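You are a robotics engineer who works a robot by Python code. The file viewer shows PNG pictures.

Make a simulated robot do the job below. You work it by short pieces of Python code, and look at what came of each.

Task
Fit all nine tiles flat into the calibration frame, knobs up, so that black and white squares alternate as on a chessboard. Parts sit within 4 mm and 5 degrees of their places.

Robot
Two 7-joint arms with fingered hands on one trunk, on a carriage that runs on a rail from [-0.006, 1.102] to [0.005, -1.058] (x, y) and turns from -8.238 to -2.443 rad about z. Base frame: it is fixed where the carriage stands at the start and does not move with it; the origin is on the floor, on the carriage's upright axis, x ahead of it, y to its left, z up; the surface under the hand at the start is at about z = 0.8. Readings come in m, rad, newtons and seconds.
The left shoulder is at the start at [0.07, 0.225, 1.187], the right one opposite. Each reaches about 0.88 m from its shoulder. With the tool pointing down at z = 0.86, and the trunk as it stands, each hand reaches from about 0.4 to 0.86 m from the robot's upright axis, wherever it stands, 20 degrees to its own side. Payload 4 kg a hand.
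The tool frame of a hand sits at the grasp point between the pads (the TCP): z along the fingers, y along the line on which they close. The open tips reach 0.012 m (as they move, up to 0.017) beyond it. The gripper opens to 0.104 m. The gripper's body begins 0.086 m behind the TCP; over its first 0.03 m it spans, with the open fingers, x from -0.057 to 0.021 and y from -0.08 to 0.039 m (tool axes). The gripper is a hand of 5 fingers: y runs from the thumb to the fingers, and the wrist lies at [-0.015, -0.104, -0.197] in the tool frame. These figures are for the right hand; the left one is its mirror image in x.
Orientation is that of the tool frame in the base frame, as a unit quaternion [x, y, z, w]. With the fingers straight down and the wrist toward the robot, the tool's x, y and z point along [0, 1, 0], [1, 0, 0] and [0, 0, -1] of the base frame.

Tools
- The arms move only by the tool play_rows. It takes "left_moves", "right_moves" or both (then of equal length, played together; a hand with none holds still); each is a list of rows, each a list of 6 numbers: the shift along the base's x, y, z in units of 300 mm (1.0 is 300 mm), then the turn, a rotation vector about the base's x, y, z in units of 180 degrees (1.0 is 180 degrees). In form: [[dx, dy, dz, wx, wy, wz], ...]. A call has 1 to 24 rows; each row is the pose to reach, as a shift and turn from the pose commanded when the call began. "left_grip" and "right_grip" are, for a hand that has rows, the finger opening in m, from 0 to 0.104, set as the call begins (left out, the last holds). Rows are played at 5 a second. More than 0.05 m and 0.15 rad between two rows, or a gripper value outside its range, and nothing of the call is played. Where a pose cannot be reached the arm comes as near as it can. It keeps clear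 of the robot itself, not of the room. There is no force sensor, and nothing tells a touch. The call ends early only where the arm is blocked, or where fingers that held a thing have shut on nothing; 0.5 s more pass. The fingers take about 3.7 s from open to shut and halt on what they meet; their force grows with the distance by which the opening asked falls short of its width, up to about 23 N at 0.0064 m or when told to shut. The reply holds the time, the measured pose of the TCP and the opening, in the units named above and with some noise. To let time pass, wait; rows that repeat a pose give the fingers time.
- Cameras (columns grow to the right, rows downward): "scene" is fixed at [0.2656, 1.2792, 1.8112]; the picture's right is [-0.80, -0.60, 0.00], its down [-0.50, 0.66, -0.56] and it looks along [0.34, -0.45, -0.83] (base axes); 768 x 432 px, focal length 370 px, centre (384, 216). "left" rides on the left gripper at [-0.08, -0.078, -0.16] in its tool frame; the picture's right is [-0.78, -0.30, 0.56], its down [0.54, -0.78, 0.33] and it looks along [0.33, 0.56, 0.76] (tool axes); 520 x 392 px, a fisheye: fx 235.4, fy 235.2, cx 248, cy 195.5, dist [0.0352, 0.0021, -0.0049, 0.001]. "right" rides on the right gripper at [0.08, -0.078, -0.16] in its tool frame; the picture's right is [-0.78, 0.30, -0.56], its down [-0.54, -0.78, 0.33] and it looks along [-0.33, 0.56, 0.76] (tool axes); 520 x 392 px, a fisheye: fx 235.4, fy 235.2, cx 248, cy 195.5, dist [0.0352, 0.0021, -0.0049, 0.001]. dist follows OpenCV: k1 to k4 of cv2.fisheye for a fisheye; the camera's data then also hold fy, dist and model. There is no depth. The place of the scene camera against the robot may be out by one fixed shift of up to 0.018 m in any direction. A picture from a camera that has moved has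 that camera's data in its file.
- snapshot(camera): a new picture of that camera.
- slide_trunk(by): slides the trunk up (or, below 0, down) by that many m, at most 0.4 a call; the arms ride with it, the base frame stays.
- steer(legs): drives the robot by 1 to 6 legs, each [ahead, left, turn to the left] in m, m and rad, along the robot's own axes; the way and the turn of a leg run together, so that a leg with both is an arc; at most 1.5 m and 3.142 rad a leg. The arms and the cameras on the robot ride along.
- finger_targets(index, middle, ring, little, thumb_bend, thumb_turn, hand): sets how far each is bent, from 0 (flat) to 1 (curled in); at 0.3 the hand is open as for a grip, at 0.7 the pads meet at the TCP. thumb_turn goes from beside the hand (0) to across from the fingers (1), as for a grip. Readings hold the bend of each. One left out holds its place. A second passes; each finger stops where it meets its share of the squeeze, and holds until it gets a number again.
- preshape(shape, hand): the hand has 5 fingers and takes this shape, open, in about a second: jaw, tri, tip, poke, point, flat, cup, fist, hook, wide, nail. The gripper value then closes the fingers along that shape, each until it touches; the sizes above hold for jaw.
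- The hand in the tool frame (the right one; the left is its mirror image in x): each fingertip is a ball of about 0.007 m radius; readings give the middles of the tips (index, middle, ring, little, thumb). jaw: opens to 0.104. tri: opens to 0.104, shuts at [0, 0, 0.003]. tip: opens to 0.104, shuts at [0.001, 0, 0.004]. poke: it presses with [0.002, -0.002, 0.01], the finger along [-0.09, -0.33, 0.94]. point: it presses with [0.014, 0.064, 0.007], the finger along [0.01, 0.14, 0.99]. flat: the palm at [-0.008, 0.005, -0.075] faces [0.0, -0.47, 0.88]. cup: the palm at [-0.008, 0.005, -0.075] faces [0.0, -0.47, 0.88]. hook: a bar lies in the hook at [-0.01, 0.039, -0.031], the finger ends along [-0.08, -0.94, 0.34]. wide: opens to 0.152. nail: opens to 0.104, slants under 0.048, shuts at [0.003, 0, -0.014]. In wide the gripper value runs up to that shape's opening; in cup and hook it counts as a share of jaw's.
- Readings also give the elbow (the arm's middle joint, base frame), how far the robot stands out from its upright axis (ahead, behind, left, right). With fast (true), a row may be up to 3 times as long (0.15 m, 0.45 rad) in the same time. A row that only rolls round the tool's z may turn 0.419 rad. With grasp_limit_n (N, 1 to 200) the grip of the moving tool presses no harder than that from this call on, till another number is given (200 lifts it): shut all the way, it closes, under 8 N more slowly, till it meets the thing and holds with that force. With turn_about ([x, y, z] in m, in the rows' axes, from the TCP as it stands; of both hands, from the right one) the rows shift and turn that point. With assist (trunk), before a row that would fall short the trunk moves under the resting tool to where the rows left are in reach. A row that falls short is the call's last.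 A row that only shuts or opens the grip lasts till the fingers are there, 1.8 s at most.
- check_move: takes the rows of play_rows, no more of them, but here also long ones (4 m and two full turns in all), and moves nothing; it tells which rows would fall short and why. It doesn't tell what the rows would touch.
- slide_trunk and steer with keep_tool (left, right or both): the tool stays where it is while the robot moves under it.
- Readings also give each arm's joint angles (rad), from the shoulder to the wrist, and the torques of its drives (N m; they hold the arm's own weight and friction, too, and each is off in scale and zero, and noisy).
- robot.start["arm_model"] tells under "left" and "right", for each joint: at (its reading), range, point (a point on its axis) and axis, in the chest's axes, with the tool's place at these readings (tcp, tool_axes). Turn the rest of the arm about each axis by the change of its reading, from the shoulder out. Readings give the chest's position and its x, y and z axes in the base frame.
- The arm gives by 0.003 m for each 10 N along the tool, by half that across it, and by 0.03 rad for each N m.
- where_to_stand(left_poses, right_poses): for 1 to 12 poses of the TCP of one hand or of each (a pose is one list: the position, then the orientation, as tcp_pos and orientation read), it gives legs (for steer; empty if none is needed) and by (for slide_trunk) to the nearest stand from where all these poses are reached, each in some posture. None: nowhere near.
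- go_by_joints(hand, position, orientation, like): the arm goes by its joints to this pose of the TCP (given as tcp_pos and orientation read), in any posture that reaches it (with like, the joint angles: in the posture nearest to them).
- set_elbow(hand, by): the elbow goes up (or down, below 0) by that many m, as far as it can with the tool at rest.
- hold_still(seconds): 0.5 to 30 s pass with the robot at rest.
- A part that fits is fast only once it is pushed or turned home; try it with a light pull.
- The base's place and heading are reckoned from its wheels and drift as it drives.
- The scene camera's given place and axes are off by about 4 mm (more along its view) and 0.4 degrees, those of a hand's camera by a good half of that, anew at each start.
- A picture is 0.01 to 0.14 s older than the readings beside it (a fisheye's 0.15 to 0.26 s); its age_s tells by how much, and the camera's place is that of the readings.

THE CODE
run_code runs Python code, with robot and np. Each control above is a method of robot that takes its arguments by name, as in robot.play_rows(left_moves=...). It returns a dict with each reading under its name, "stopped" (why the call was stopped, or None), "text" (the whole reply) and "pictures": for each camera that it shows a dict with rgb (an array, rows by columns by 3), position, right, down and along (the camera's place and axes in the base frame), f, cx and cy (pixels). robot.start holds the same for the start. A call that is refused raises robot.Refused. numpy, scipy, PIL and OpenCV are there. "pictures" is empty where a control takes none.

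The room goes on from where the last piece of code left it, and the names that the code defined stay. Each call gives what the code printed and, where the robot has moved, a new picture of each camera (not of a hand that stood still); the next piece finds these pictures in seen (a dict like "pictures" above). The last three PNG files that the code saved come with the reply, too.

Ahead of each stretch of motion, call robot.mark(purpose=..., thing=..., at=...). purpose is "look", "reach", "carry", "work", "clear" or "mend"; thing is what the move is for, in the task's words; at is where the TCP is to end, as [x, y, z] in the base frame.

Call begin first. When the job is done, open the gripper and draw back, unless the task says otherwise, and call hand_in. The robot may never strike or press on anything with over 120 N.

Request:
begin()

```text
The code runs in /workdir/runs/start0.
time_s: 0.0
left_tcp_pos: [0.395, 0.4652, 1.071]
left_orientation: [0.707, 0.708, 0.0, 0.0]
left_width: 0.1037
left_shape: jaw
left_bend: [0.3, 0.3, 0.3, 0.3, 0.3, 0.97]
left_fingertips: [[-0.0059, 0.0584, 0.0028], [0.0109, 0.059, 0.004], [0.0276, 0.0602, -0.0003], [0.043, 0.0577, -0.0189], [0.0002, -0.0596, 0.0026]]
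left_joint angles: [-0.157, 1.112, 0.81, 2.161, 1.285, -1.705, 0.237]
left_joint torques: [5.74, 14.13, 5.08, 1.26, -0.42, 0.73, 0.03]
left_elbow: [0.0634, 0.5378, 1.0482]
right_tcp_pos: [0.6248, 0.0339, 1.075]
right_orientation: [0.707, 0.707, 0.0, 0.0]
right_width: 0.1037
right_shape: jaw
right_bend: [0.3, 0.3, 0.3, 0.3, 0.3, 0.97]
right_fingertips: [[0.0059, 0.0582, 0.0035], [-0.011, 0.0588, 0.0045], [-0.0281, 0.0595, 0.0], [-0.042, 0.0564, -0.0197], [0.0001, -0.0588, 0.0018]]
right_joint angles: [1.63, 0.204, -1.398, 1.461, -2.143, 1.545, -1.929]
right_joint torques: [21.13, 0.37, 9.62, 0.31, -0.76, -0.33, 0.05]
right_elbow: [0.4062, -0.2732, 1.2106]
trunk travel left (down, up): [-0.682, 0.258]
robot x, y, heading: [0.0007, -0.0014, -0.001]
stands out: [0.7, 0.228, 1.323, 1.278]
chest position: [-0.0003, -0.0002, 1.1866]
chest axes: [[1.0, 0.0, 0.0], [0.0, 1.0, 0.0], [0.0, 0.0, 1.0]]
at 0 s; pictures: scene, right, left
```

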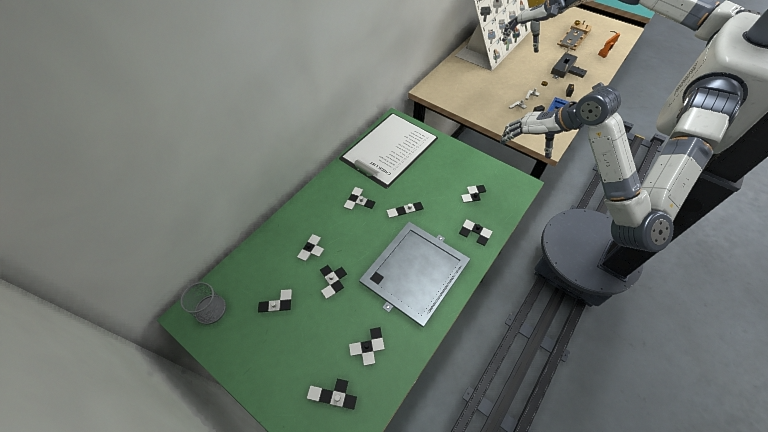

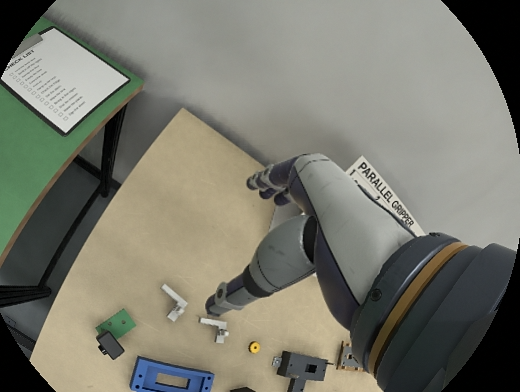

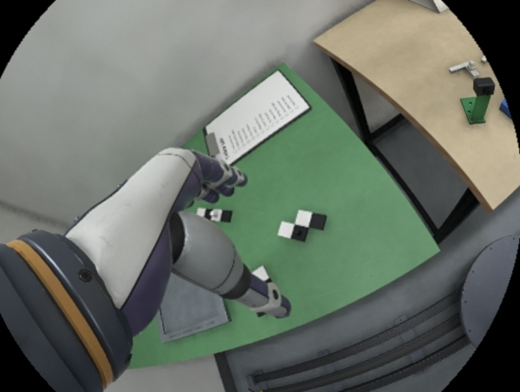

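```python
import cv2, json
from PIL import Image
s=robot.start
for k,v in s.items():
    if k not in('pictures','text'): print(k,v)
for c,p in s['pictures'].items():
    print(c,{k:v for k,v in p.items() if k!='rgb'})
sc=s['pictures']['scene']
im=Image.fromarray(sc['rgb']).crop((240,160,520,432)).resize((1400,1360),Image.LANCZOS); im.save('a.png')
```

```text
stopped None
time_s 0.0
left_tcp_pos [0.395, 0.4652, 1.071]
left_orientation [0.707, 0.708, 0.0, 0.0]
left_width 0.1037
left_shape jaw
left_bend [0.3, 0.3, 0.3, 0.3, 0.3, 0.97]
left_fingertips [[-0.0059, 0.0584, 0.0028], [0.0109, 0.059, 0.004], [0.0276, 0.0602, -0.0003], [0.043, 0.0577, -0.0189], [0.0002, -0.0596, 0.0026]]
left_joint angles [-0.157, 1.112, 0.81, 2.161, 1.285, -1.705, 0.237]
left_joint torques [5.74, 14.13, 5.08, 1.26, -0.42, 0.73, 0.03]
left_elbow [0.0634, 0.5378, 1.0482]
right_tcp_pos [0.6248, 0.0339, 1.075]
right_orientation [0.707, 0.707, 0.0, 0.0]
right_width 0.1037
right_shape jaw
right_bend [0.3, 0.3, 0.3, 0.3, 0.3, 0.97]
right_fingertips [[0.0059, 0.0582, 0.0035], [-0.011, 0.0588, 0.0045], [-0.0281, 0.0595, 0.0], [-0.042, 0.0564, -0.0197], [0.0001, -0.0588, 0.0018]]
right_joint angles [1.63, 0.204, -1.398, 1.461, -2.143, 1.545, -1.929]
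right_joint torques [21.13, 0.37, 9.62, 0.31, -0.76, -0.33, 0.05]
right_elbow [0.4062, -0.2732, 1.2106]
trunk travel left (down, up) [-0.682, 0.258]
robot x, y, heading [0.0007, -0.0014, -0.001]
stands out [0.7, 0.228, 1.323, 1.278]
chest position [-0.0003, -0.0002, 1.1866]
chest axes [[1.0, 0.0, 0.0], [0.0, 1.0, 0.0], [0.0, 0.0, 1.0]]
arm_model {'left': {'at': [-0.15725, 1.11195, 0.81036, 2.16124, 1.28456, -1.70501, 0.23649], 'range': [[-1.15192, 2.96706], [-0.40143, 2.56563], [-2.56563, 2.56563], [0.03491, 2.51327], [-2.86234, 2.86234], [-2.00713, 2.00713], [-3.00197, 3.00197]], 'point': [[0.07, 0.155, 0.0], [0.07, 0.225, 0.0], [0.0629, 0.3164, -0.0446], [0.062, 0.5362, -0.1381], [0.1401, 0.5309, -0.0691], [0.29, 0.4803, 0.0804], [0.3231, 0.4803, 0.0365]], 'axis': [[0.0, -1.0, 0.0], [0.9877, 0.0, -0.1566], [0.0694, -0.8966, 0.4375], [0.6188, -0.3053, -0.7238], [-0.6887, 0.2325, -0.6868], [-0.1879, -0.9721, -0.1406], [-0.6018, 0.0008, 0.7986]], 'slides': [False, False, False, False, False, False, False], 'tcp': [0.3944, 0.4652, -0.1169], 'tool_axes': [[0.0008, 1.0, -0.0004], [1.0, -0.0008, 0.0], [0.0, -0.0004, -1.0]]}, 'right': {'at': [1.63101, 0.20333, -1.39766, 1.46049, -2.14344, 1.54444, -1.92807], 'range': [[-1.15192, 2.96706], [-0.40143, 2.56563], [-2.56563, 2.56563], [0.03491, 2.51327], [-2.86234, 2.86234], [-2.00713, 2.00713], [-3.00197, 3.00197]], 'point': [[0.07, -0.155, 0.0], [0.07, -0.225, 0.0], [0.1697, -0.2456, 0.006], [0.4061, -0.2744, 0.0237], [0.4553, -0.1846, 0.0439], [0.5195, 0.0192, 0.085], [0.5526, 0.0192, 0.0411]], 'axis': [[0.0, -1.0, 0.0], [0.0601, 0.0, -0.9982], [0.9776, -0.2019, 0.0589], [-0.094, -0.1687, 0.9812], [0.2947, 0.9366, 0.1893], [-0.7483, 0.3494, -0.5638], [0.6018, 0.0001, -0.7987]], 'slides': [False, False, False, False, False, False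, False], 'tcp': [0.6239, 0.0342, -0.1122], 'tool_axes': [[-0.0002, 1.0, -0.0001], [1.0, 0.0002, 0.0], [0.0, -0.0001, -1.0]]}}
scene {'position': array([0.2656, 1.2792, 1.8112]), 'right': array([-0.8006, -0.5992,  0.    ]), 'down': array([-0.4968,  0.6637, -0.5592]), 'along': array([ 0.3351, -0.4477, -0.8291]), 'f': 369.8, 'cx': 384.0, 'cy': 216.0, 'age_s': 0.03}
right {'position': array([0.5461, 0.1146, 1.235 ]), 'right': array([ 0.2961, -0.7757,  0.5573]), 'down': array([-0.776 , -0.5355, -0.3331]), 'along': array([ 0.5569, -0.3339, -0.7606]), 'f': 235.4, 'cx': 248.0, 'cy': 195.5, 'fy': 235.2, 'dist': array([ 0.0352,  0.0021, -0.0049,  0.001 ]), 'model': 'fisheye', 'age_s': 0.235}
left {'position': array([0.3155, 0.3834, 1.2304]), 'right': array([-0.2976, -0.7754, -0.5569]), 'down': array([-0.7759,  0.5364, -0.3321]), 'along': array([ 0.5562,  0.3333, -0.7613]), 'f': 235.4, 'cx': 248.0, 'cy': 195.5, 'fy': 235.2, 'dist': array([ 0.0352,  0.0021, -0.0049,  0.001 ]), 'model': 'fisheye', 'age_s': 0.192}
at 0 s; pictures: a.png
```

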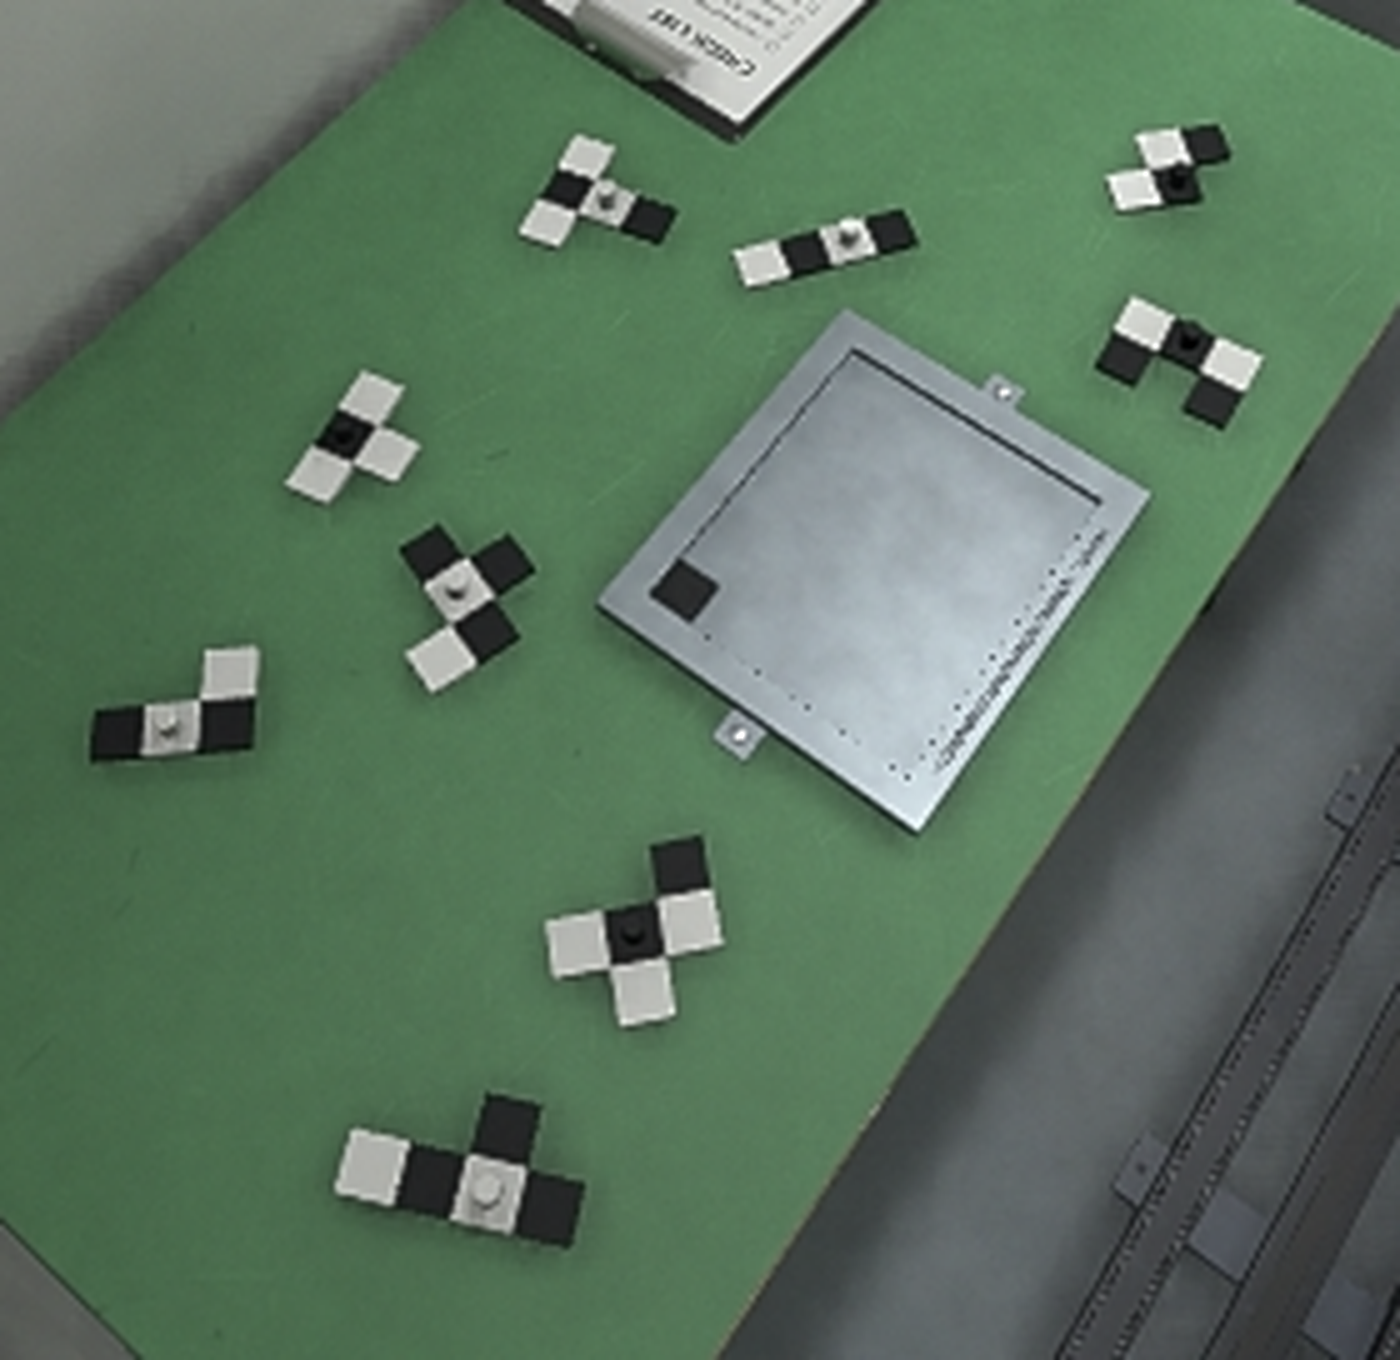

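```python
from scipy.spatial.transform import Rotation as Rot
from scipy.optimize import least_squares, minimize
from scipy import ndimage as ndi
def camR(c):
    R=np.array([c['right'],c['down'],c['along']],float)
    u,_,vt=np.linalg.svd(R); return u@vt
def proj(c,P):
    P=np.asarray(P,float); q=(P-np.array(c['position']))@camR(c).T
    if c.get('model')=='fisheye':
        r=np.hypot(q[...,0],q[...,1]); th=np.arctan2(r,q[...,2]); k=c['dist']
        td=th*(1+k[0]*th**2+k[1]*th**4+k[2]*th**6+k[3]*th**8); s=td/np.maximum(r,1e-12)
        return np.stack([c['f']*q[...,0]*s+c['cx'],c['fy']*q[...,1]*s+c['cy']],-1)
    return np.stack([c['f']*q[...,0]/q[...,2]+c['cx'],c['f']*q[...,1]/q[...,2]+c['cy']],-1)
def ray(c,uv):
    uv=np.asarray(uv,float)
    x=(uv[...,0]-c['cx'])/c['f']; y=(uv[...,1]-c['cy'])/c.get('fy',c['f'])
    if c.get('model')=='fisheye':
        td=np.hypot(x,y); th=td.copy(); k=c['dist']
        for i in range(20): th=td/(1+k[0]*th**2+k[1]*th**4+k[2]*th**6+k[3]*th**8)
        s=np.sin(th)/np.maximum(td,1e-12); d=np.stack([x*s,y*s,np.cos(th)],-1)
    else:
        d=np.stack([x,y,np.ones_like(x)],-1); d/=np.linalg.norm(d,axis=-1,keepdims=True)
    return d@camR(c)
def onz(c,uv,z):
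    d=ray(c,uv); p=np.array(c['position']); t=(z-p[2])/d[...,2]; return p+d*t[...,None]
def tri(obs):
    A=np.zeros((3,3));b=np.zeros(3)
    for c,uv in obs:
        d=ray(c,uv);M=np.eye(3)-np.outer(d,d);A+=M;b+=M@np.array(c['position'])
    P=np.linalg.solve(A,b); return P,[np.round(proj(c,P)-uv,2) for c,uv in obs]
def ortho(c,x0,x1,y0,y1,z,res=0.001,img=None):
    # picture up=+x, left=+y
    xs=np.arange(x1,x0,-res); ys=np.arange(y1,y0,-res)
    X,Y=np.meshgrid(xs,ys,indexing='ij'); uv=proj(c,np.stack([X,Y,np.full_like(X,z)],-1)).astype(np.float32)
    return cv2.remap(c['rgb'] if img is None else img,uv[...,0],uv[...,1],cv2.INTER_CUBIC)
def snap(cam,n=1):
    ps=[robot.snapshot(camera=cam)['pictures'][cam] for i in range(n)]
    p=dict(ps[-1]); p['rgbf']=np.mean([q['rgb'].astype(np.float32) for q in ps],0); p['rgb']=np.clip(p['rgbf']+.5,0,255).astype(np.uint8)
    for k in('position','right','down','along'): p[k]=np.mean([q[k] for q in ps],0)
    return p
def crop(c,x0,y0,x1,y1,s,name):
    im=cv2.resize(c['rgb'][y0:y1,x0:x1],None,fx=s,fy=s,interpolation=cv2.INTER_CUBIC); Image.fromarray(im).save(name); return im
S0=snap('scene',8); L0=snap('left',6); R0=snap('right',4)
crop(L0,150,50,450,370,4,'a.png'); crop(S0,330,95,560,270,5,'b.png')
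print(robot.snapshot(camera='scene')['text'])
```

```text
taken
at 0 s; pictures: a.png, b.png
```

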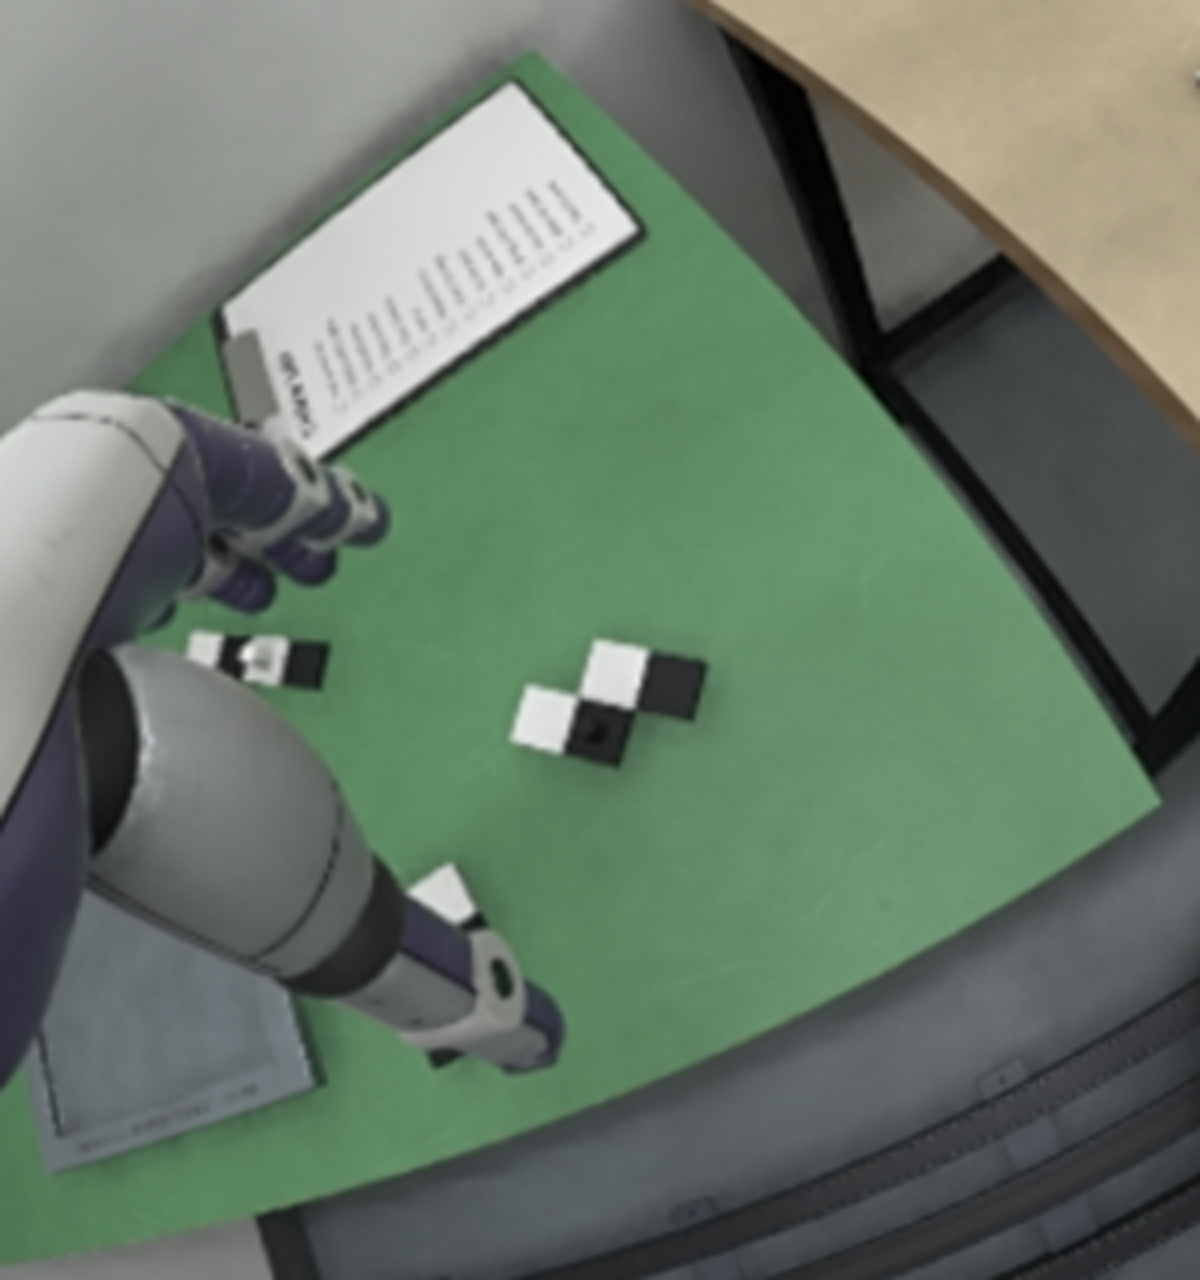

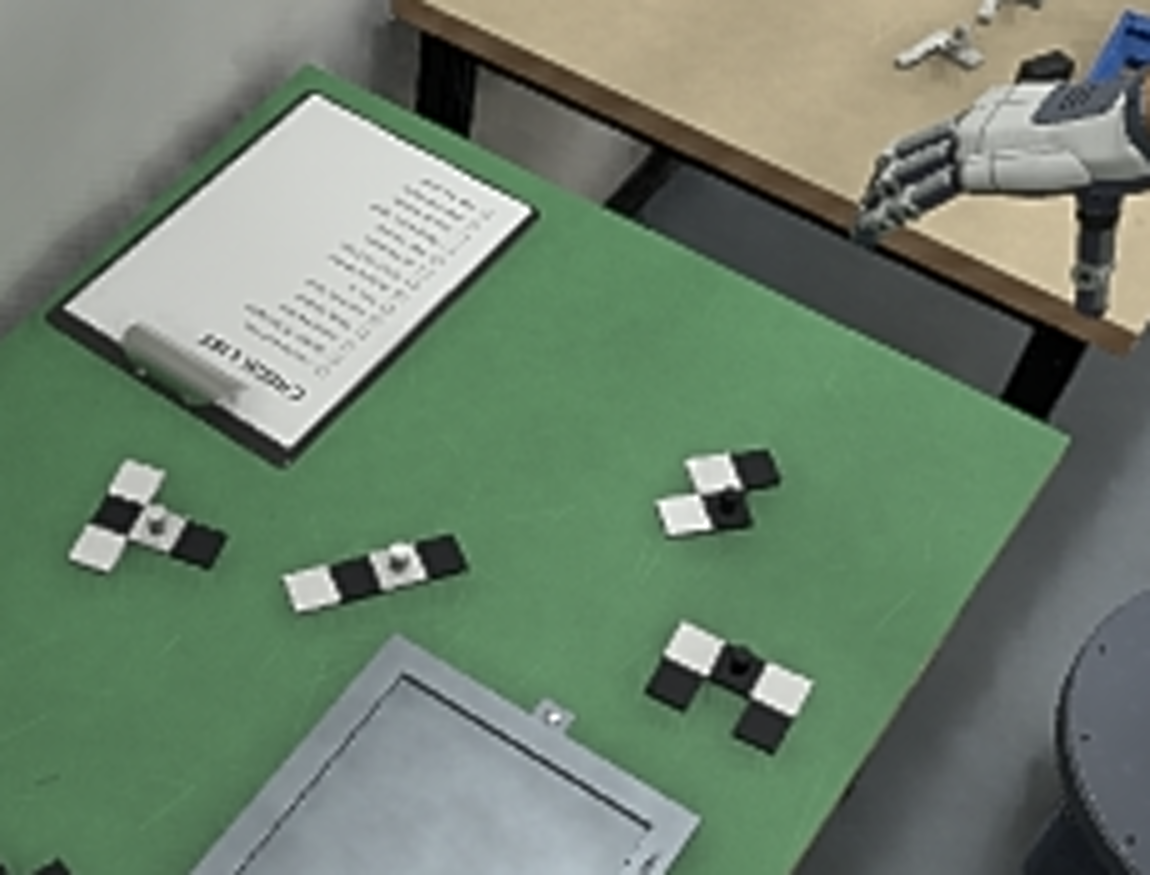

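```python
fl=lambda u,v:np.array([150+(u+.5)/4-.5,50+(v+.5)/4-.5]); fs=lambda u,v:np.array([330+(u+.5)/5-.5,95+(v+.5)/5-.5])
prs=[((1162,801),(1071,438)),((530,47),(308,62)),((514,83),(316,93)),((640,230),(533,211)),((222,307),(63,310)),((511,738),(668,537)),((708,661),(768,449)),((596,639),(685,458)),((620,767),(753,527)),((316,1085),(700,820)),((330,643),(455,535))]
for a,b in prs: 
    P,e=tri([(L0,fl(*a)),(S0,fs(*b))]); print(P.round(4),e)
o=ortho(S0,0.15,0.95,0.35,1.45,0.8,0.0008); Image.fromarray(o).save('a.png')
```

```text
[0.3148 0.2892 0.8073] [array([1.51, 2.33]), array([-1.28, -0.58])]
[0.9644 0.2969 0.8156] [array([0.02, 0.14]), array([-0.01, -0.12])]
[0.9352 0.326  0.8176] [array([-0.02, -0.09]), array([0.01, 0.08])]
[0.7275 0.3322 0.8168] [array([0.13, 0.59]), array([-0.09, -0.38])]
[0.9496 0.6209 0.8138] [array([0.16, 0.58]), array([-0.14, -0.54])]
[0.4943 0.5358 0.8143] [array([0.61, 1.7 ]), array([-0.71, -0.83])]
[0.4758 0.4305 0.8158] [array([0.54, 1.41]), array([-0.54, -0.62])]
[0.5165 0.4733 0.8177] [array([0.37, 1.03]), array([-0.38, -0.5 ])]
[0.4536 0.4918 0.8106] [array([0.69, 1.79]), array([-0.78, -0.78])]
[0.3717 0.7111 0.8163] [array([0.47, 1.33]), array([-0.85, -0.62])]
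[0.6084 0.6188 0.8127] [array([0.31, 0.95]), array([-0.38, -0.6 ])]
at 0 s; pictures: a.png
```

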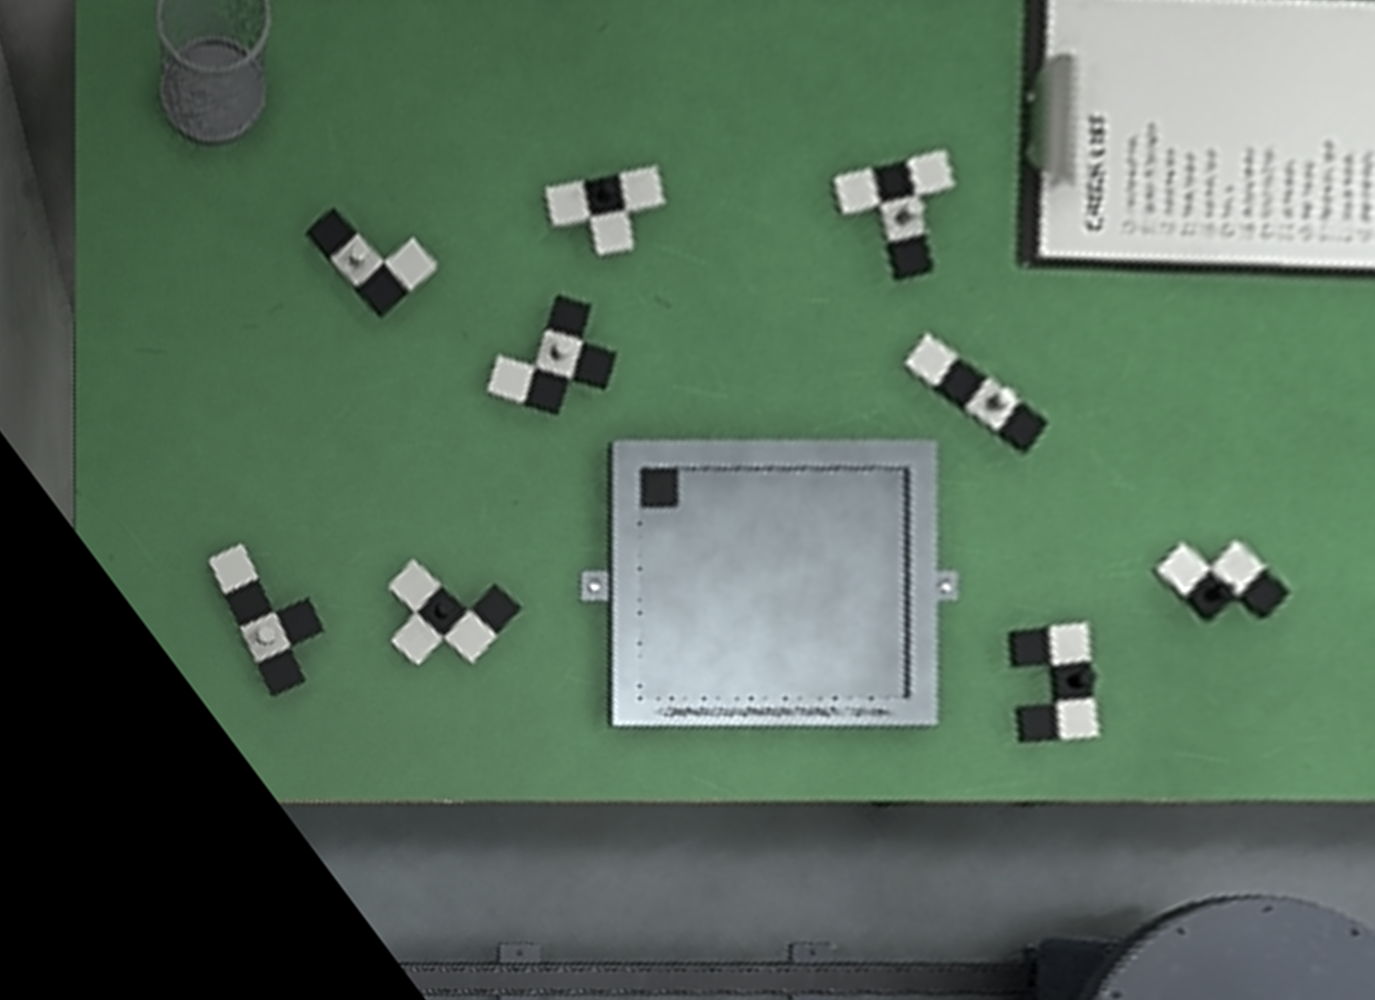

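```python
# cells in (u,v): u=-y, v=+x ; knob cell (0,0); col 1=white
T={'L':dict(c=[(-1,0),(0,0),(1,0),(1,1)],w=1,px=(357,260),a=-49),
'T4':dict(c=[(-1,0),(0,0),(1,0),(0,-1)],w=0,px=(604,195),a=12.8),
'T5':dict(c=[(0,0),(0,-1),(0,1),(-1,1),(1,1)],w=1,px=(902,218),a=13),
'Fw':dict(c=[(0,0),(0,1),(1,0),(0,-1),(-1,-1)],w=1,px=(559,353),a=-18),
'I':dict(c=[(-2,0),(-1,0),(0,0),(1,0)],w=1,px=(992,404),a=-36.6),
'Y':dict(c=[(0,0),(1,0),(0,1),(0,2),(0,-1)],w=1,px=(265,636),a=24.6),
'Fb':dict(c=[(0,0),(-1,0),(1,0),(0,-1),(1,1)],w=0,px=(441,610),a=-44),
'U':dict(c=[(0,0),(0,1),(0,-1),(-1,1),(-1,-1)],w=0,px=(1072,681),a=6),
'S':dict(c=[(0,0),(-1,0),(0,1),(1,1)],w=0,px=(1209,595),a=-45)}
def rotc(c,k):
    for i in range(k%4): c=[(-v,u) for u,v in c]
    return c
def solve(fixed=(0,5)):
    free={(u,v) for u in range(7) for v in range(6)}-{fixed}
    pl={}
    for n,t in T.items():
        for k in range(4):
            c=rotc(t['c'],k)
            for (u,v) in free:
                if (u+v+fixed[0]+fixed[1])%2!=t['w']: continue
                cs=frozenset((u+a,v+b) for a,b in c)
                if cs<=free: pl.setdefault(min(cs),[]).append((n,k,(u,v),cs))
    sols=[]
    def rec(free,used):
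        if not free: sols.append(dict(used)); return
        for n,k,p,cs in pl.get(min(free),[]):
            if n not in used and cs<=free:
                used[n]=(k,p,cs); rec(free-cs,used); del used[n]
    rec(frozenset(free),{}); return sols
sols=solve(); print(len(sols))
wrap=lambda a:(a+180)%360-180
for so in sols:
    g=[['## ']*7 for _ in range(6)]
    for n,(k,p,cs) in so.items():
        for u,v in cs: g[5-v][u]=(n+('*' if (u,v)==p else '')).ljust(3)
    print('\n'.join(' '.join(r) for r in g)); print({n:round(wrap(90*k-T[n]['a'])) for n,(k,p,cs) in so.items()});print()
o=ortho(S0,0.33,0.65,0.65,1.02,0.81,0.0003); Image.fromarray(o).save('a.png')
```

```text
1
##  U   U*  U   L   L*  L  
Y   U   T4  U   L   Fb  I  
Y   T4  T4* Fb  Fb* Fb  I  
Y*  Y   T4  Fw  Fb  T5  I* 
Y   S   S   Fw* Fw  T5* I  
S   S*  Fw  Fw  T5  T5  T5 
{'S': 45, 'Y': -25, 'T4': -103, 'U': 84, 'Fw': 18, 'Fb': 44, 'T5': 167, 'L': -131, 'I': -53}
at 0 s; pictures: a.png
```

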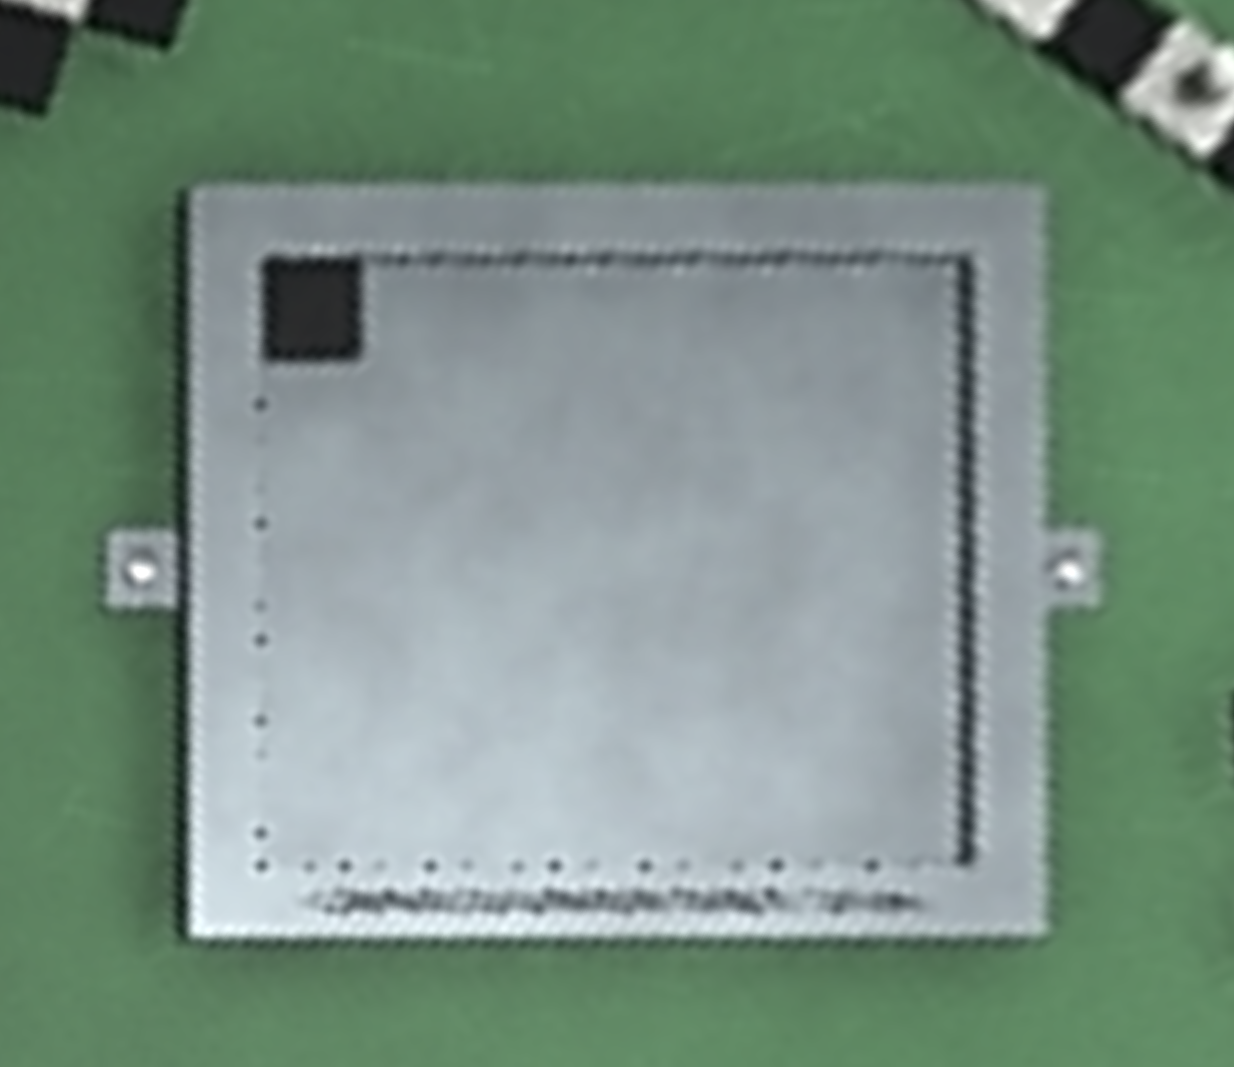

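```python
sol=sols[0]
S0=snap('scene',16)
ims=[]
for n,t in T.items():
    P=np.array([0.95-t['px'][1]*0.0008,1.45-t['px'][0]*0.0008,0.8]); uv=proj(S0,P); t['uv']=uv
    t['p0']=onz(S0,uv,0.81); print(n,t['p0'].round(3))
    u,v=np.round(uv).astype(int)
    ims.append(cv2.resize(S0['rgb'][v-14:v+14,u-14:u+14],None,fx=14,fy=14,interpolation=cv2.INTER_CUBIC))
Image.fromarray(np.vstack([np.hstack(ims[i:i+3]) for i in(0,3,6)])).save('a.png')
crop(L0,80,280,330,392,5,'b.png'); crop(S0,0,240,330,432,4,'c.png')
```

```text
L [0.737 1.166 0.81 ]
T4 [0.789 0.97  0.81 ]
T5 [0.771 0.734 0.81 ]
Fw [0.664 1.006 0.81 ]
I [0.623 0.663 0.81 ]
Y [0.439 1.238 0.81 ]
Fb [0.46  1.099 0.81 ]
U [0.404 0.599 0.81 ]
S [0.472 0.491 0.81 ]
at 0 s; pictures: a.png, b.png, c.png
```

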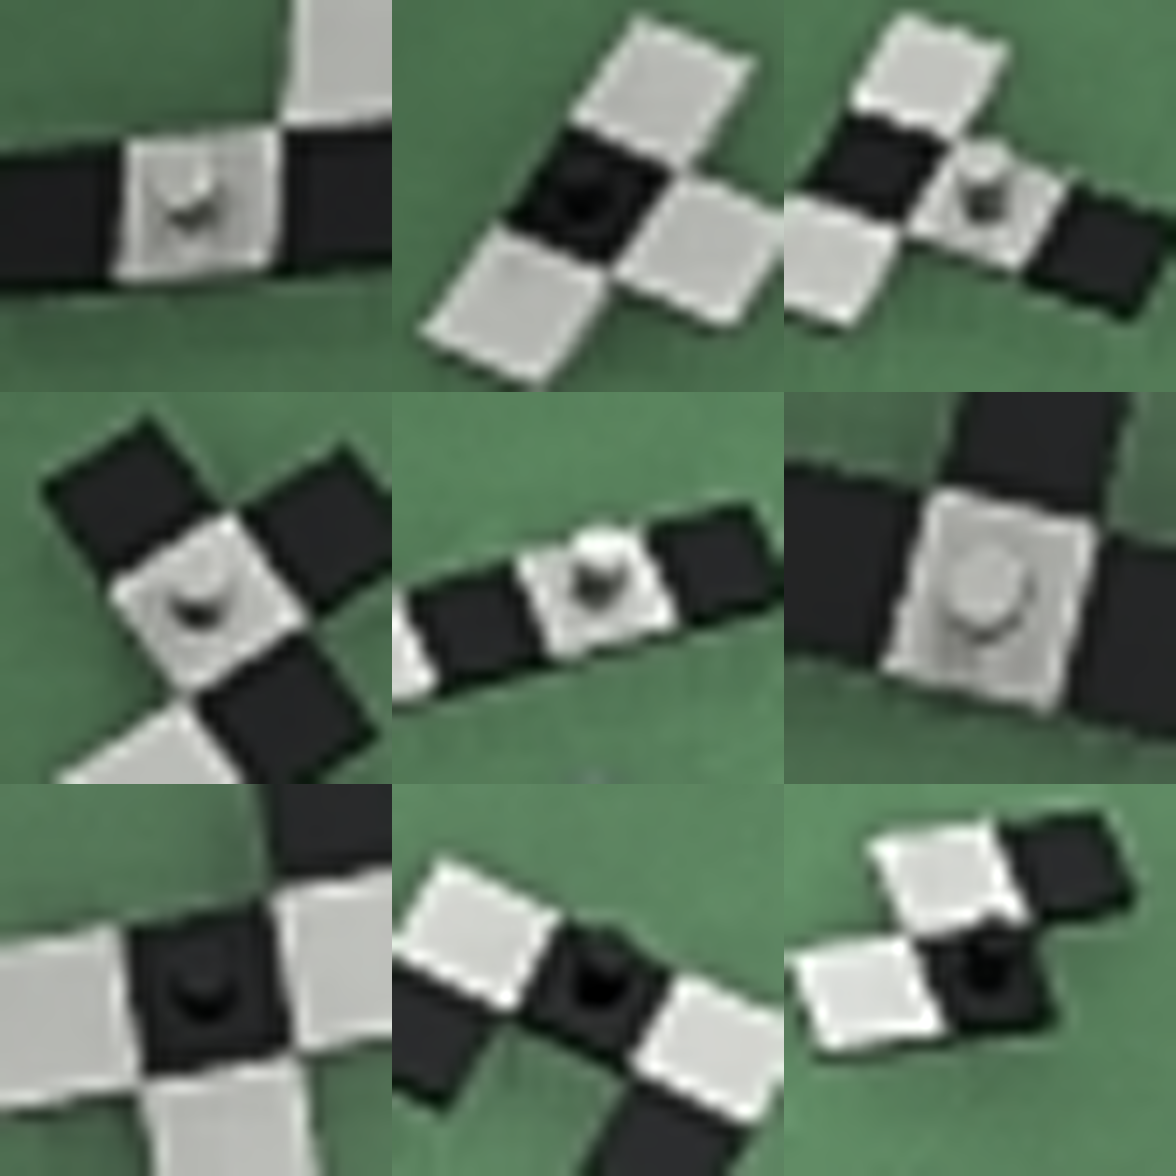

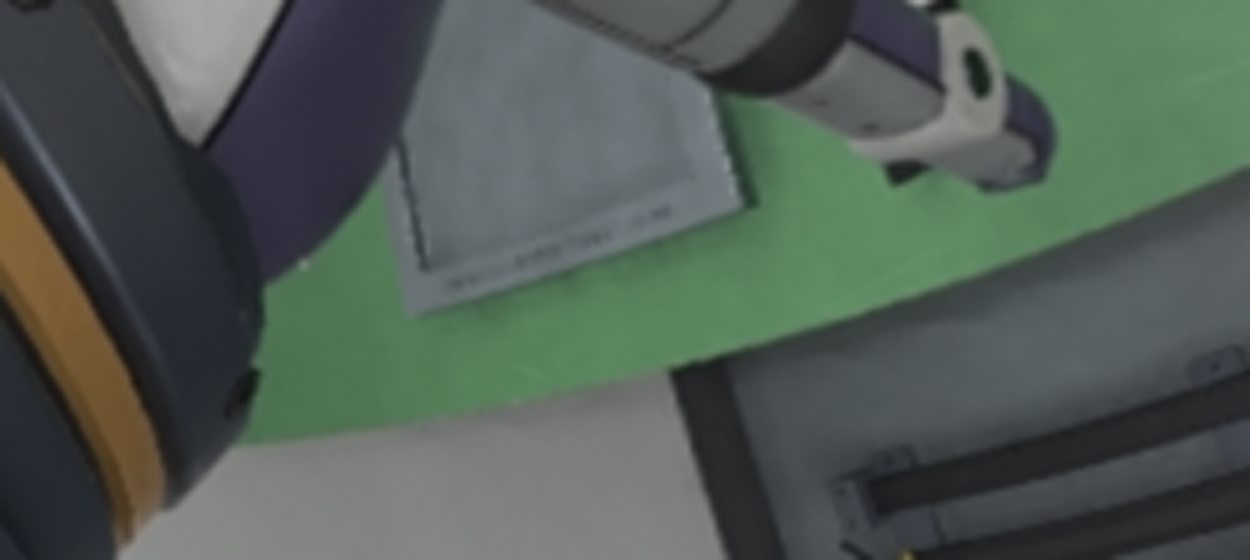

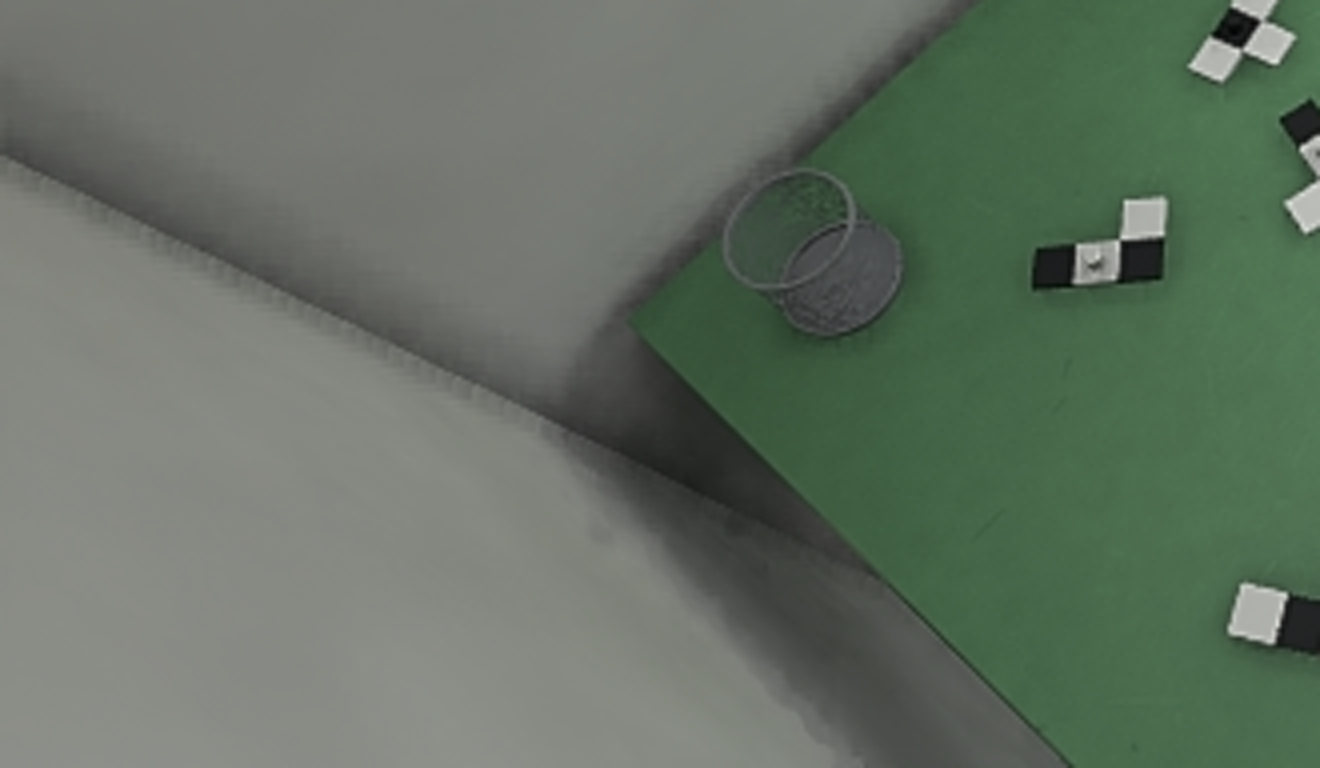

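```python
print(onz(L0,[80+725/5,280+360/5],0),onz(L0,[80+783/5,280+555/5],0))
for uv in([0,240+153/4],[870/4,240+575/4]):
    d=ray(S0,uv); t=(1.02-S0['position'][0])/d[0]; print(S0['position']+t*d)
AM=robot.start['arm_model']
def rv(a,t):
    K=np.array([[0,-a[2],a[1]],[a[2],0,-a[0]],[-a[1],a[0],0]]); return np.eye(3)+np.sin(t)*K+(1-np.cos(t))*K@K
for h in AM:
    m=AM[h]
    for k in('at','range','point','axis','tcp','tool_axes'): m[k]=np.array(m[k],float)
    m['axis']/=np.linalg.norm(m['axis'],axis=1,keepdims=True)
def fk(h,q):
    m=AM[h];R=np.eye(3);t=np.zeros(3);ps=[];ax=[]
    for i in range(7):
        p=R@m['point'][i]+t;a=R@m['axis'][i];ps.append(p);ax.append(a)
        Ri=rv(a,q[i]-m['at'][i]);R=Ri@R;t=Ri@(t-p)+p
    return R@m['tcp']+t,R@m['tool_axes'].T,np.array(ps),np.array(ax)
RD=np.array([[0,1,0],[1,0,0],[0,0,-1.]])
def Ryaw(d): return rv([0,0,1],np.radians(d))@RD
def logR(R):
    v=np.array([R[2,1]-R[1,2],R[0,2]-R[2,0],R[1,0]-R[0,1]])/2; s=np.linalg.norm(v); c=(np.trace(R)-1)/2
    return v*np.arctan2(s,c)/max(s,1e-12)
def ik(h,p,R,q0,it=60,mg=0.03):
    m=AM[h];q=np.array(q0,float);lo=m['range'][:,0]+mg;hi=m['range'][:,1]-mg;mid=(lo+hi)/2;hw=(hi-lo)/2
    for i in range(it):
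        P,RR,ps,ax=fk(h,q);e=np.r_[p-P,0.3*logR(R@RR.T)]
        J=np.vstack([np.cross(ax,P-ps).T,0.3*ax.T]);Ji=J.T@np.linalg.inv(J@J.T+1e-4*np.eye(6))
        dq=Ji@e
        if i<it-6: dq+=(np.eye(7)-Ji@J)@(-0.25*((q-mid)/hw)**5)
        dq*=min(1,0.4/max(abs(dq).max(),1e-9));q=np.clip(q+dq,lo,hi)
    P,RR,ps,ax=fk(h,q);e=np.r_[p-P,0.3*logR(R@RR.T)]
    return q,np.linalg.norm(e),min((q-lo).min(),(hi-q).min())+mg,ps
def yawscan(h,p,ch):
    out={}
    y0=-30 if h=='left' else 30
    seed=AM['left']['at'] if h=='left' else None
    return out
for h in AM:
    P,R,ps,ax=fk(h,np.zeros(7)); print(h,P.round(3),R.round(2),ps.round(3),ax.round(2),sep='\n')
```

```text
[0.30430924 1.4597708  0.        ] [0.03527862 1.46532783 0.        ]
[1.02       1.47865552 1.16799667]
[1.02       1.47685737 0.07401229]
left
[ 0.034  0.21  -0.88 ]
[[-0.   0.8 -0.6]
 [ 1.   0.  -0. ]
 [-0.  -0.6 -0.8]]
[[ 0.07   0.155  0.   ]
 [ 0.07   0.225  0.   ]
 [ 0.07   0.225 -0.102]
 [ 0.09   0.225 -0.34 ]
 [ 0.07   0.225 -0.442]
 [ 0.07   0.225 -0.66 ]
 [ 0.07   0.225 -0.715]]
[[ 0. -1.  0.]
 [ 1.  0.  0.]
 [ 0.  0.  1.]
 [-0. -1.  0.]
 [ 0.  0.  1.]
 [ 0. -1.  0.]
 [ 0.  0.  1.]]
right
[ 0.035 -0.21  -0.88 ]
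[[ 0.   0.8 -0.6]
 [ 1.  -0.  -0. ]
 [-0.  -0.6 -0.8]]
[[ 0.07  -0.155  0.   ]
 [ 0.07  -0.225  0.   ]
 [ 0.07  -0.225 -0.102]
 [ 0.09  -0.225 -0.34 ]
 [ 0.07  -0.225 -0.442]
 [ 0.07  -0.225 -0.66 ]
 [ 0.07  -0.225 -0.715]]
[[ 0. -1.  0.]
 [-1.  0.  0.]
 [-0.  0. -1.]
 [ 0. -1.  0.]
 [-0. -0. -1.]
 [-0. -1.  0.]
 [-0. -0. -1.]]
at 0 s; pictures: none, as the robot has not moved
```

```python
import time
FC=np.array([0.65-561*0.0003,1.02-617*0.0003]); print(FC)
def cellxy(u,v): return np.array([FC[0]+(v-2.5)*0.03,FC[1]-(u-3)*0.03])
for n in T: T[n]['g0']=cellxy(*sol[n][1]); T[n]['turn']=wrap(90*sol[n][0]-T[n]['a'])
def scan(h,p,ch,seed):
    sg=-1 if h=='left' else 1
    q0,e,mg,ps=ik(h,p-ch,Ryaw(40*sg),seed,100); out={}
    for d in(1,-1):
        q=q0
        for k in range(0,20):
            y=40*sg+d*10*k; q,e,mg,ps=ik(h,p-ch,Ryaw(y),q,30)
            if e>1e-3: break
            out[y]=(q,mg,ps[3]+ch)
    return out
seed=AM['left']['at']
t0=time.time()
for cz in(1.187,1.30):
  ch=np.array([-0.004,0.78,cz]); print(cz)
  for h in('left','right'):
    for n,t in T.items():
        r=[]
        for p in(t['p0'][:2],t['g0']):
            o=scan(h,np.r_[p,0.825],ch,seed); g=[y for y in o if o[y][1]>0.15]
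            r.append((min(o),max(o),min(g,default=None),max(g,default=None)) if o else None)
        print(h,n,round(t['turn']),r)
print(time.time()-t0)
```

```text
[0.4817 0.8349]
1.187
left L -131 [None, (-170, 120, -160, 90)]
left T4 -103 [None, (-230, 90, -220, 80)]
left T5 167 [None, (-230, 70, -230, 60)]
left Fw 18 [(-100, 110, -100, 110), (-230, 70, -230, 60)]
left I -53 [(-100, 40, -100, 20), (-230, 80, -210, 70)]
left Y -25 [(-180, 130, -170, 120), (-230, 80, -220, 50)]
left Fb 44 [(-210, 110, -200, 70), (-230, 90, -210, 80)]
left U 84 [(-170, 30, -160, 10), (-210, 110, -170, 100)]
left S 45 [(-100, -30, None, None), (-230, 70, -230, 10)]
right L -131 [None, (-120, 180, -90, 170)]
right T4 -103 [None, (-100, 190, -60, 170)]
right T5 167 [None, (-70, 230, -60, 230)]
right Fw 18 [None, (-70, 230, -60, 220)]
right I -53 [(-120, 130, -100, 130), (-80, 230, -70, 230)]
right Y -25 [None, (-50, 170, -30, 160)]
right Fb 44 [None, (-90, 230, -80, 190)]
right U 84 [(-30, 230, -20, 230), (-70, 140, -60, 140)]
right S 45 [(-100, 220, -70, 200), (-70, 230, -30, 200)]
1.3
left L -131 [None, (-130, 90, -130, 80)]
left T4 -103 [None, (-220, 100, -210, 70)]
left T5 167 [None, (-230, 80, -230, 50)]
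left Fw 18 [(-70, 90, -70, 90), (-230, 90, -230, 60)]
left I -53 [(-70, 20, -70, 10), (-220, 70, -200, 50)]
left Y -25 [(-170, 150, -160, 150), (-230, 100, -220, 80)]
left Fb 44 [(-200, 140, -190, 110), (-220, 90, -200, 60)]
left U 84 [(-150, 30, -140, 10), (-150, 130, -150, 80)]
left S 45 [(-70, -40, None, None), (-230, 100, -230, 70)]
right L -131 [None, (-100, 130, -80, 130)]
right T4 -103 [None, (-70, 150, -50, 150)]
right T5 167 [None, (-80, 230, -50, 230)]
right Fw 18 [None, (-70, 230, -40, 210)]
right I -53 [(-100, 100, -90, 100), (-80, 230, -60, 220)]
right Y -25 [None, (-40, 140, -20, 140)]
right Fb 44 [None, (-80, 180, -60, 170)]
right U 84 [(-110, 230, -90, 230), (-50, 120, -40, 110)]
right S 45 [(-140, 210, -110, 190), (-50, 190, -30, 170)]
10.728254556655884
at 0 s; pictures: none, as the robot has not moved
```

```python
robot.mark(purpose='reach',thing='tiles and calibration frame',at=[0.62,0.814,1.075])
r=robot.steer(legs=[[-0.004,0.785,0.0]]); print(r['text']); last=r
```

```text
time_s: 4.6
left_tcp_pos: [0.385, 1.256, 1.0704]
left_orientation: [0.704, 0.71, -0.001, 0.001]
left_width: 0.1037
left_shape: jaw
left_bend: [0.3, 0.3, 0.3, 0.3, 0.3, 0.97]
left_fingertips: [[-0.0059, 0.0584, 0.0028], [0.0109, 0.059, 0.004], [0.0276, 0.0602, -0.0003], [0.043, 0.0577, -0.0189], [0.0002, -0.0596, 0.0026]]
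left_joint angles: [-0.157, 1.112, 0.81, 2.161, 1.285, -1.705, 0.237]
left_joint torques: [5.69, 14.42, 5.13, 1.22, -0.39, 0.74, 0.0]
left_elbow: [0.0523, 1.3201, 1.0489]
right_tcp_pos: [0.6193, 0.8262, 1.0752]
right_orientation: [0.704, 0.71, 0.0, 0.001]
right_width: 0.1037
right_shape: jaw
right_bend: [0.3, 0.3, 0.3, 0.3, 0.3, 0.97]
right_fingertips: [[0.0059, 0.0582, 0.0035], [-0.011, 0.0588, 0.0045], [-0.0281, 0.0595, 0.0], [-0.042, 0.0564, -0.0197], [0.0001, -0.0588, 0.0018]]
right_joint angles: [1.63, 0.204, -1.398, 1.461, -2.143, 1.545, -1.929]
right_joint torques: [21.15, 0.25, 9.36, 0.23, -0.72, -0.23, 0.04]
right_elbow: [0.4019, 0.5162, 1.2132]
trunk travel left (down, up): [-0.682, 0.258]
robot x, y, heading: [-0.0036, 0.7869, 0.007]
stands out: [0.7, 0.228, 0.606, 2.065]
chest position: [-0.0041, 0.7868, 1.187]
chest axes: [[1.0, 0.0091, 0.0], [-0.0091, 1.0, -0.0005], [0.0, 0.0005, 1.0]]
at 5 s; pictures: scene, right, left
```

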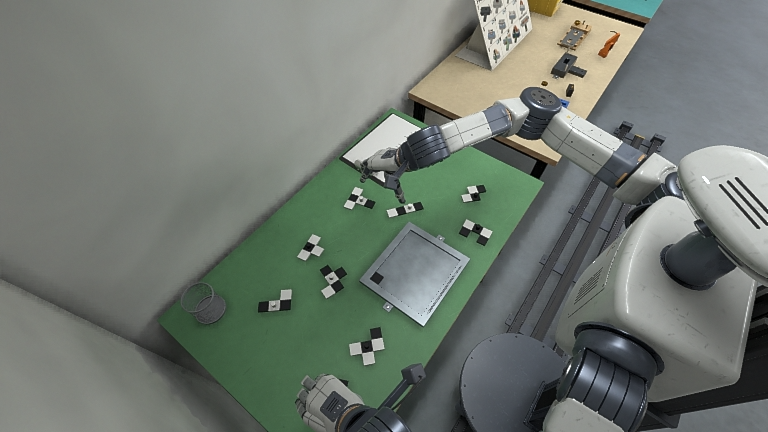

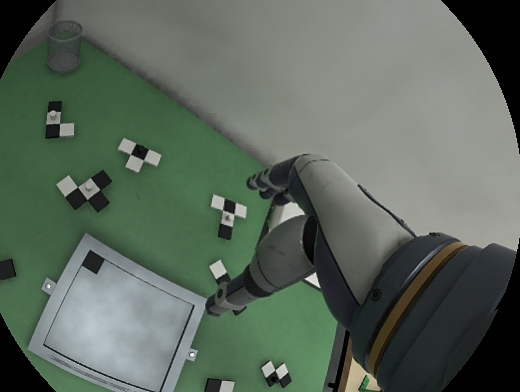

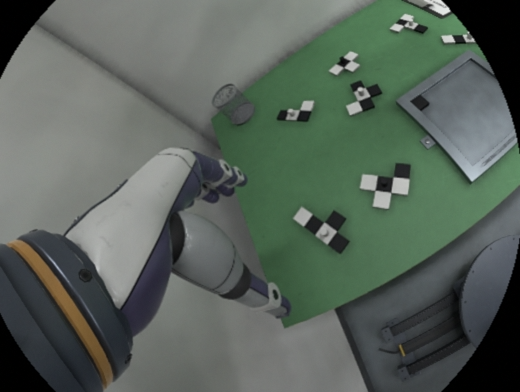

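```python
r=robot.snapshot(camera='right'); print({k:v for k,v in r.items() if k!='pictures'})
for i in range(5):
    p=robot.snapshot(camera='right')['pictures']['right']; print(p['position'],p['along'],p['rgb'][200,100:103].ravel())
R1=snap('right',12); L1=snap('left',12); S1=snap('scene',8); RD1=last
crop(R1,0,90,300,392,4,'a.png'); crop(L1,260,0,520,270,4,'b.png')
```

```text
{'stopped': None, 'text': 'taken', 'taken': ''}
[0.5394 0.9061 1.2339] [ 0.5581 -0.3303 -0.7612] [28 30 31 27 29 29 27 29 29]
[0.5394 0.9061 1.2339] [ 0.5581 -0.3303 -0.7612] [25 26 27 26 27 28 25 26 27]
[0.5394 0.9061 1.2339] [ 0.5581 -0.3303 -0.7612] [32 32 33 30 31 32 30 32 32]
[0.5394 0.9061 1.2339] [ 0.5581 -0.3303 -0.7612] [25 25 25 24 24 25 24 24 25]
[0.5394 0.9061 1.2339] [ 0.5581 -0.3303 -0.7612] [27 29 29 28 30 30 28 29 29]
at 5 s; pictures: a.png, b.png
```

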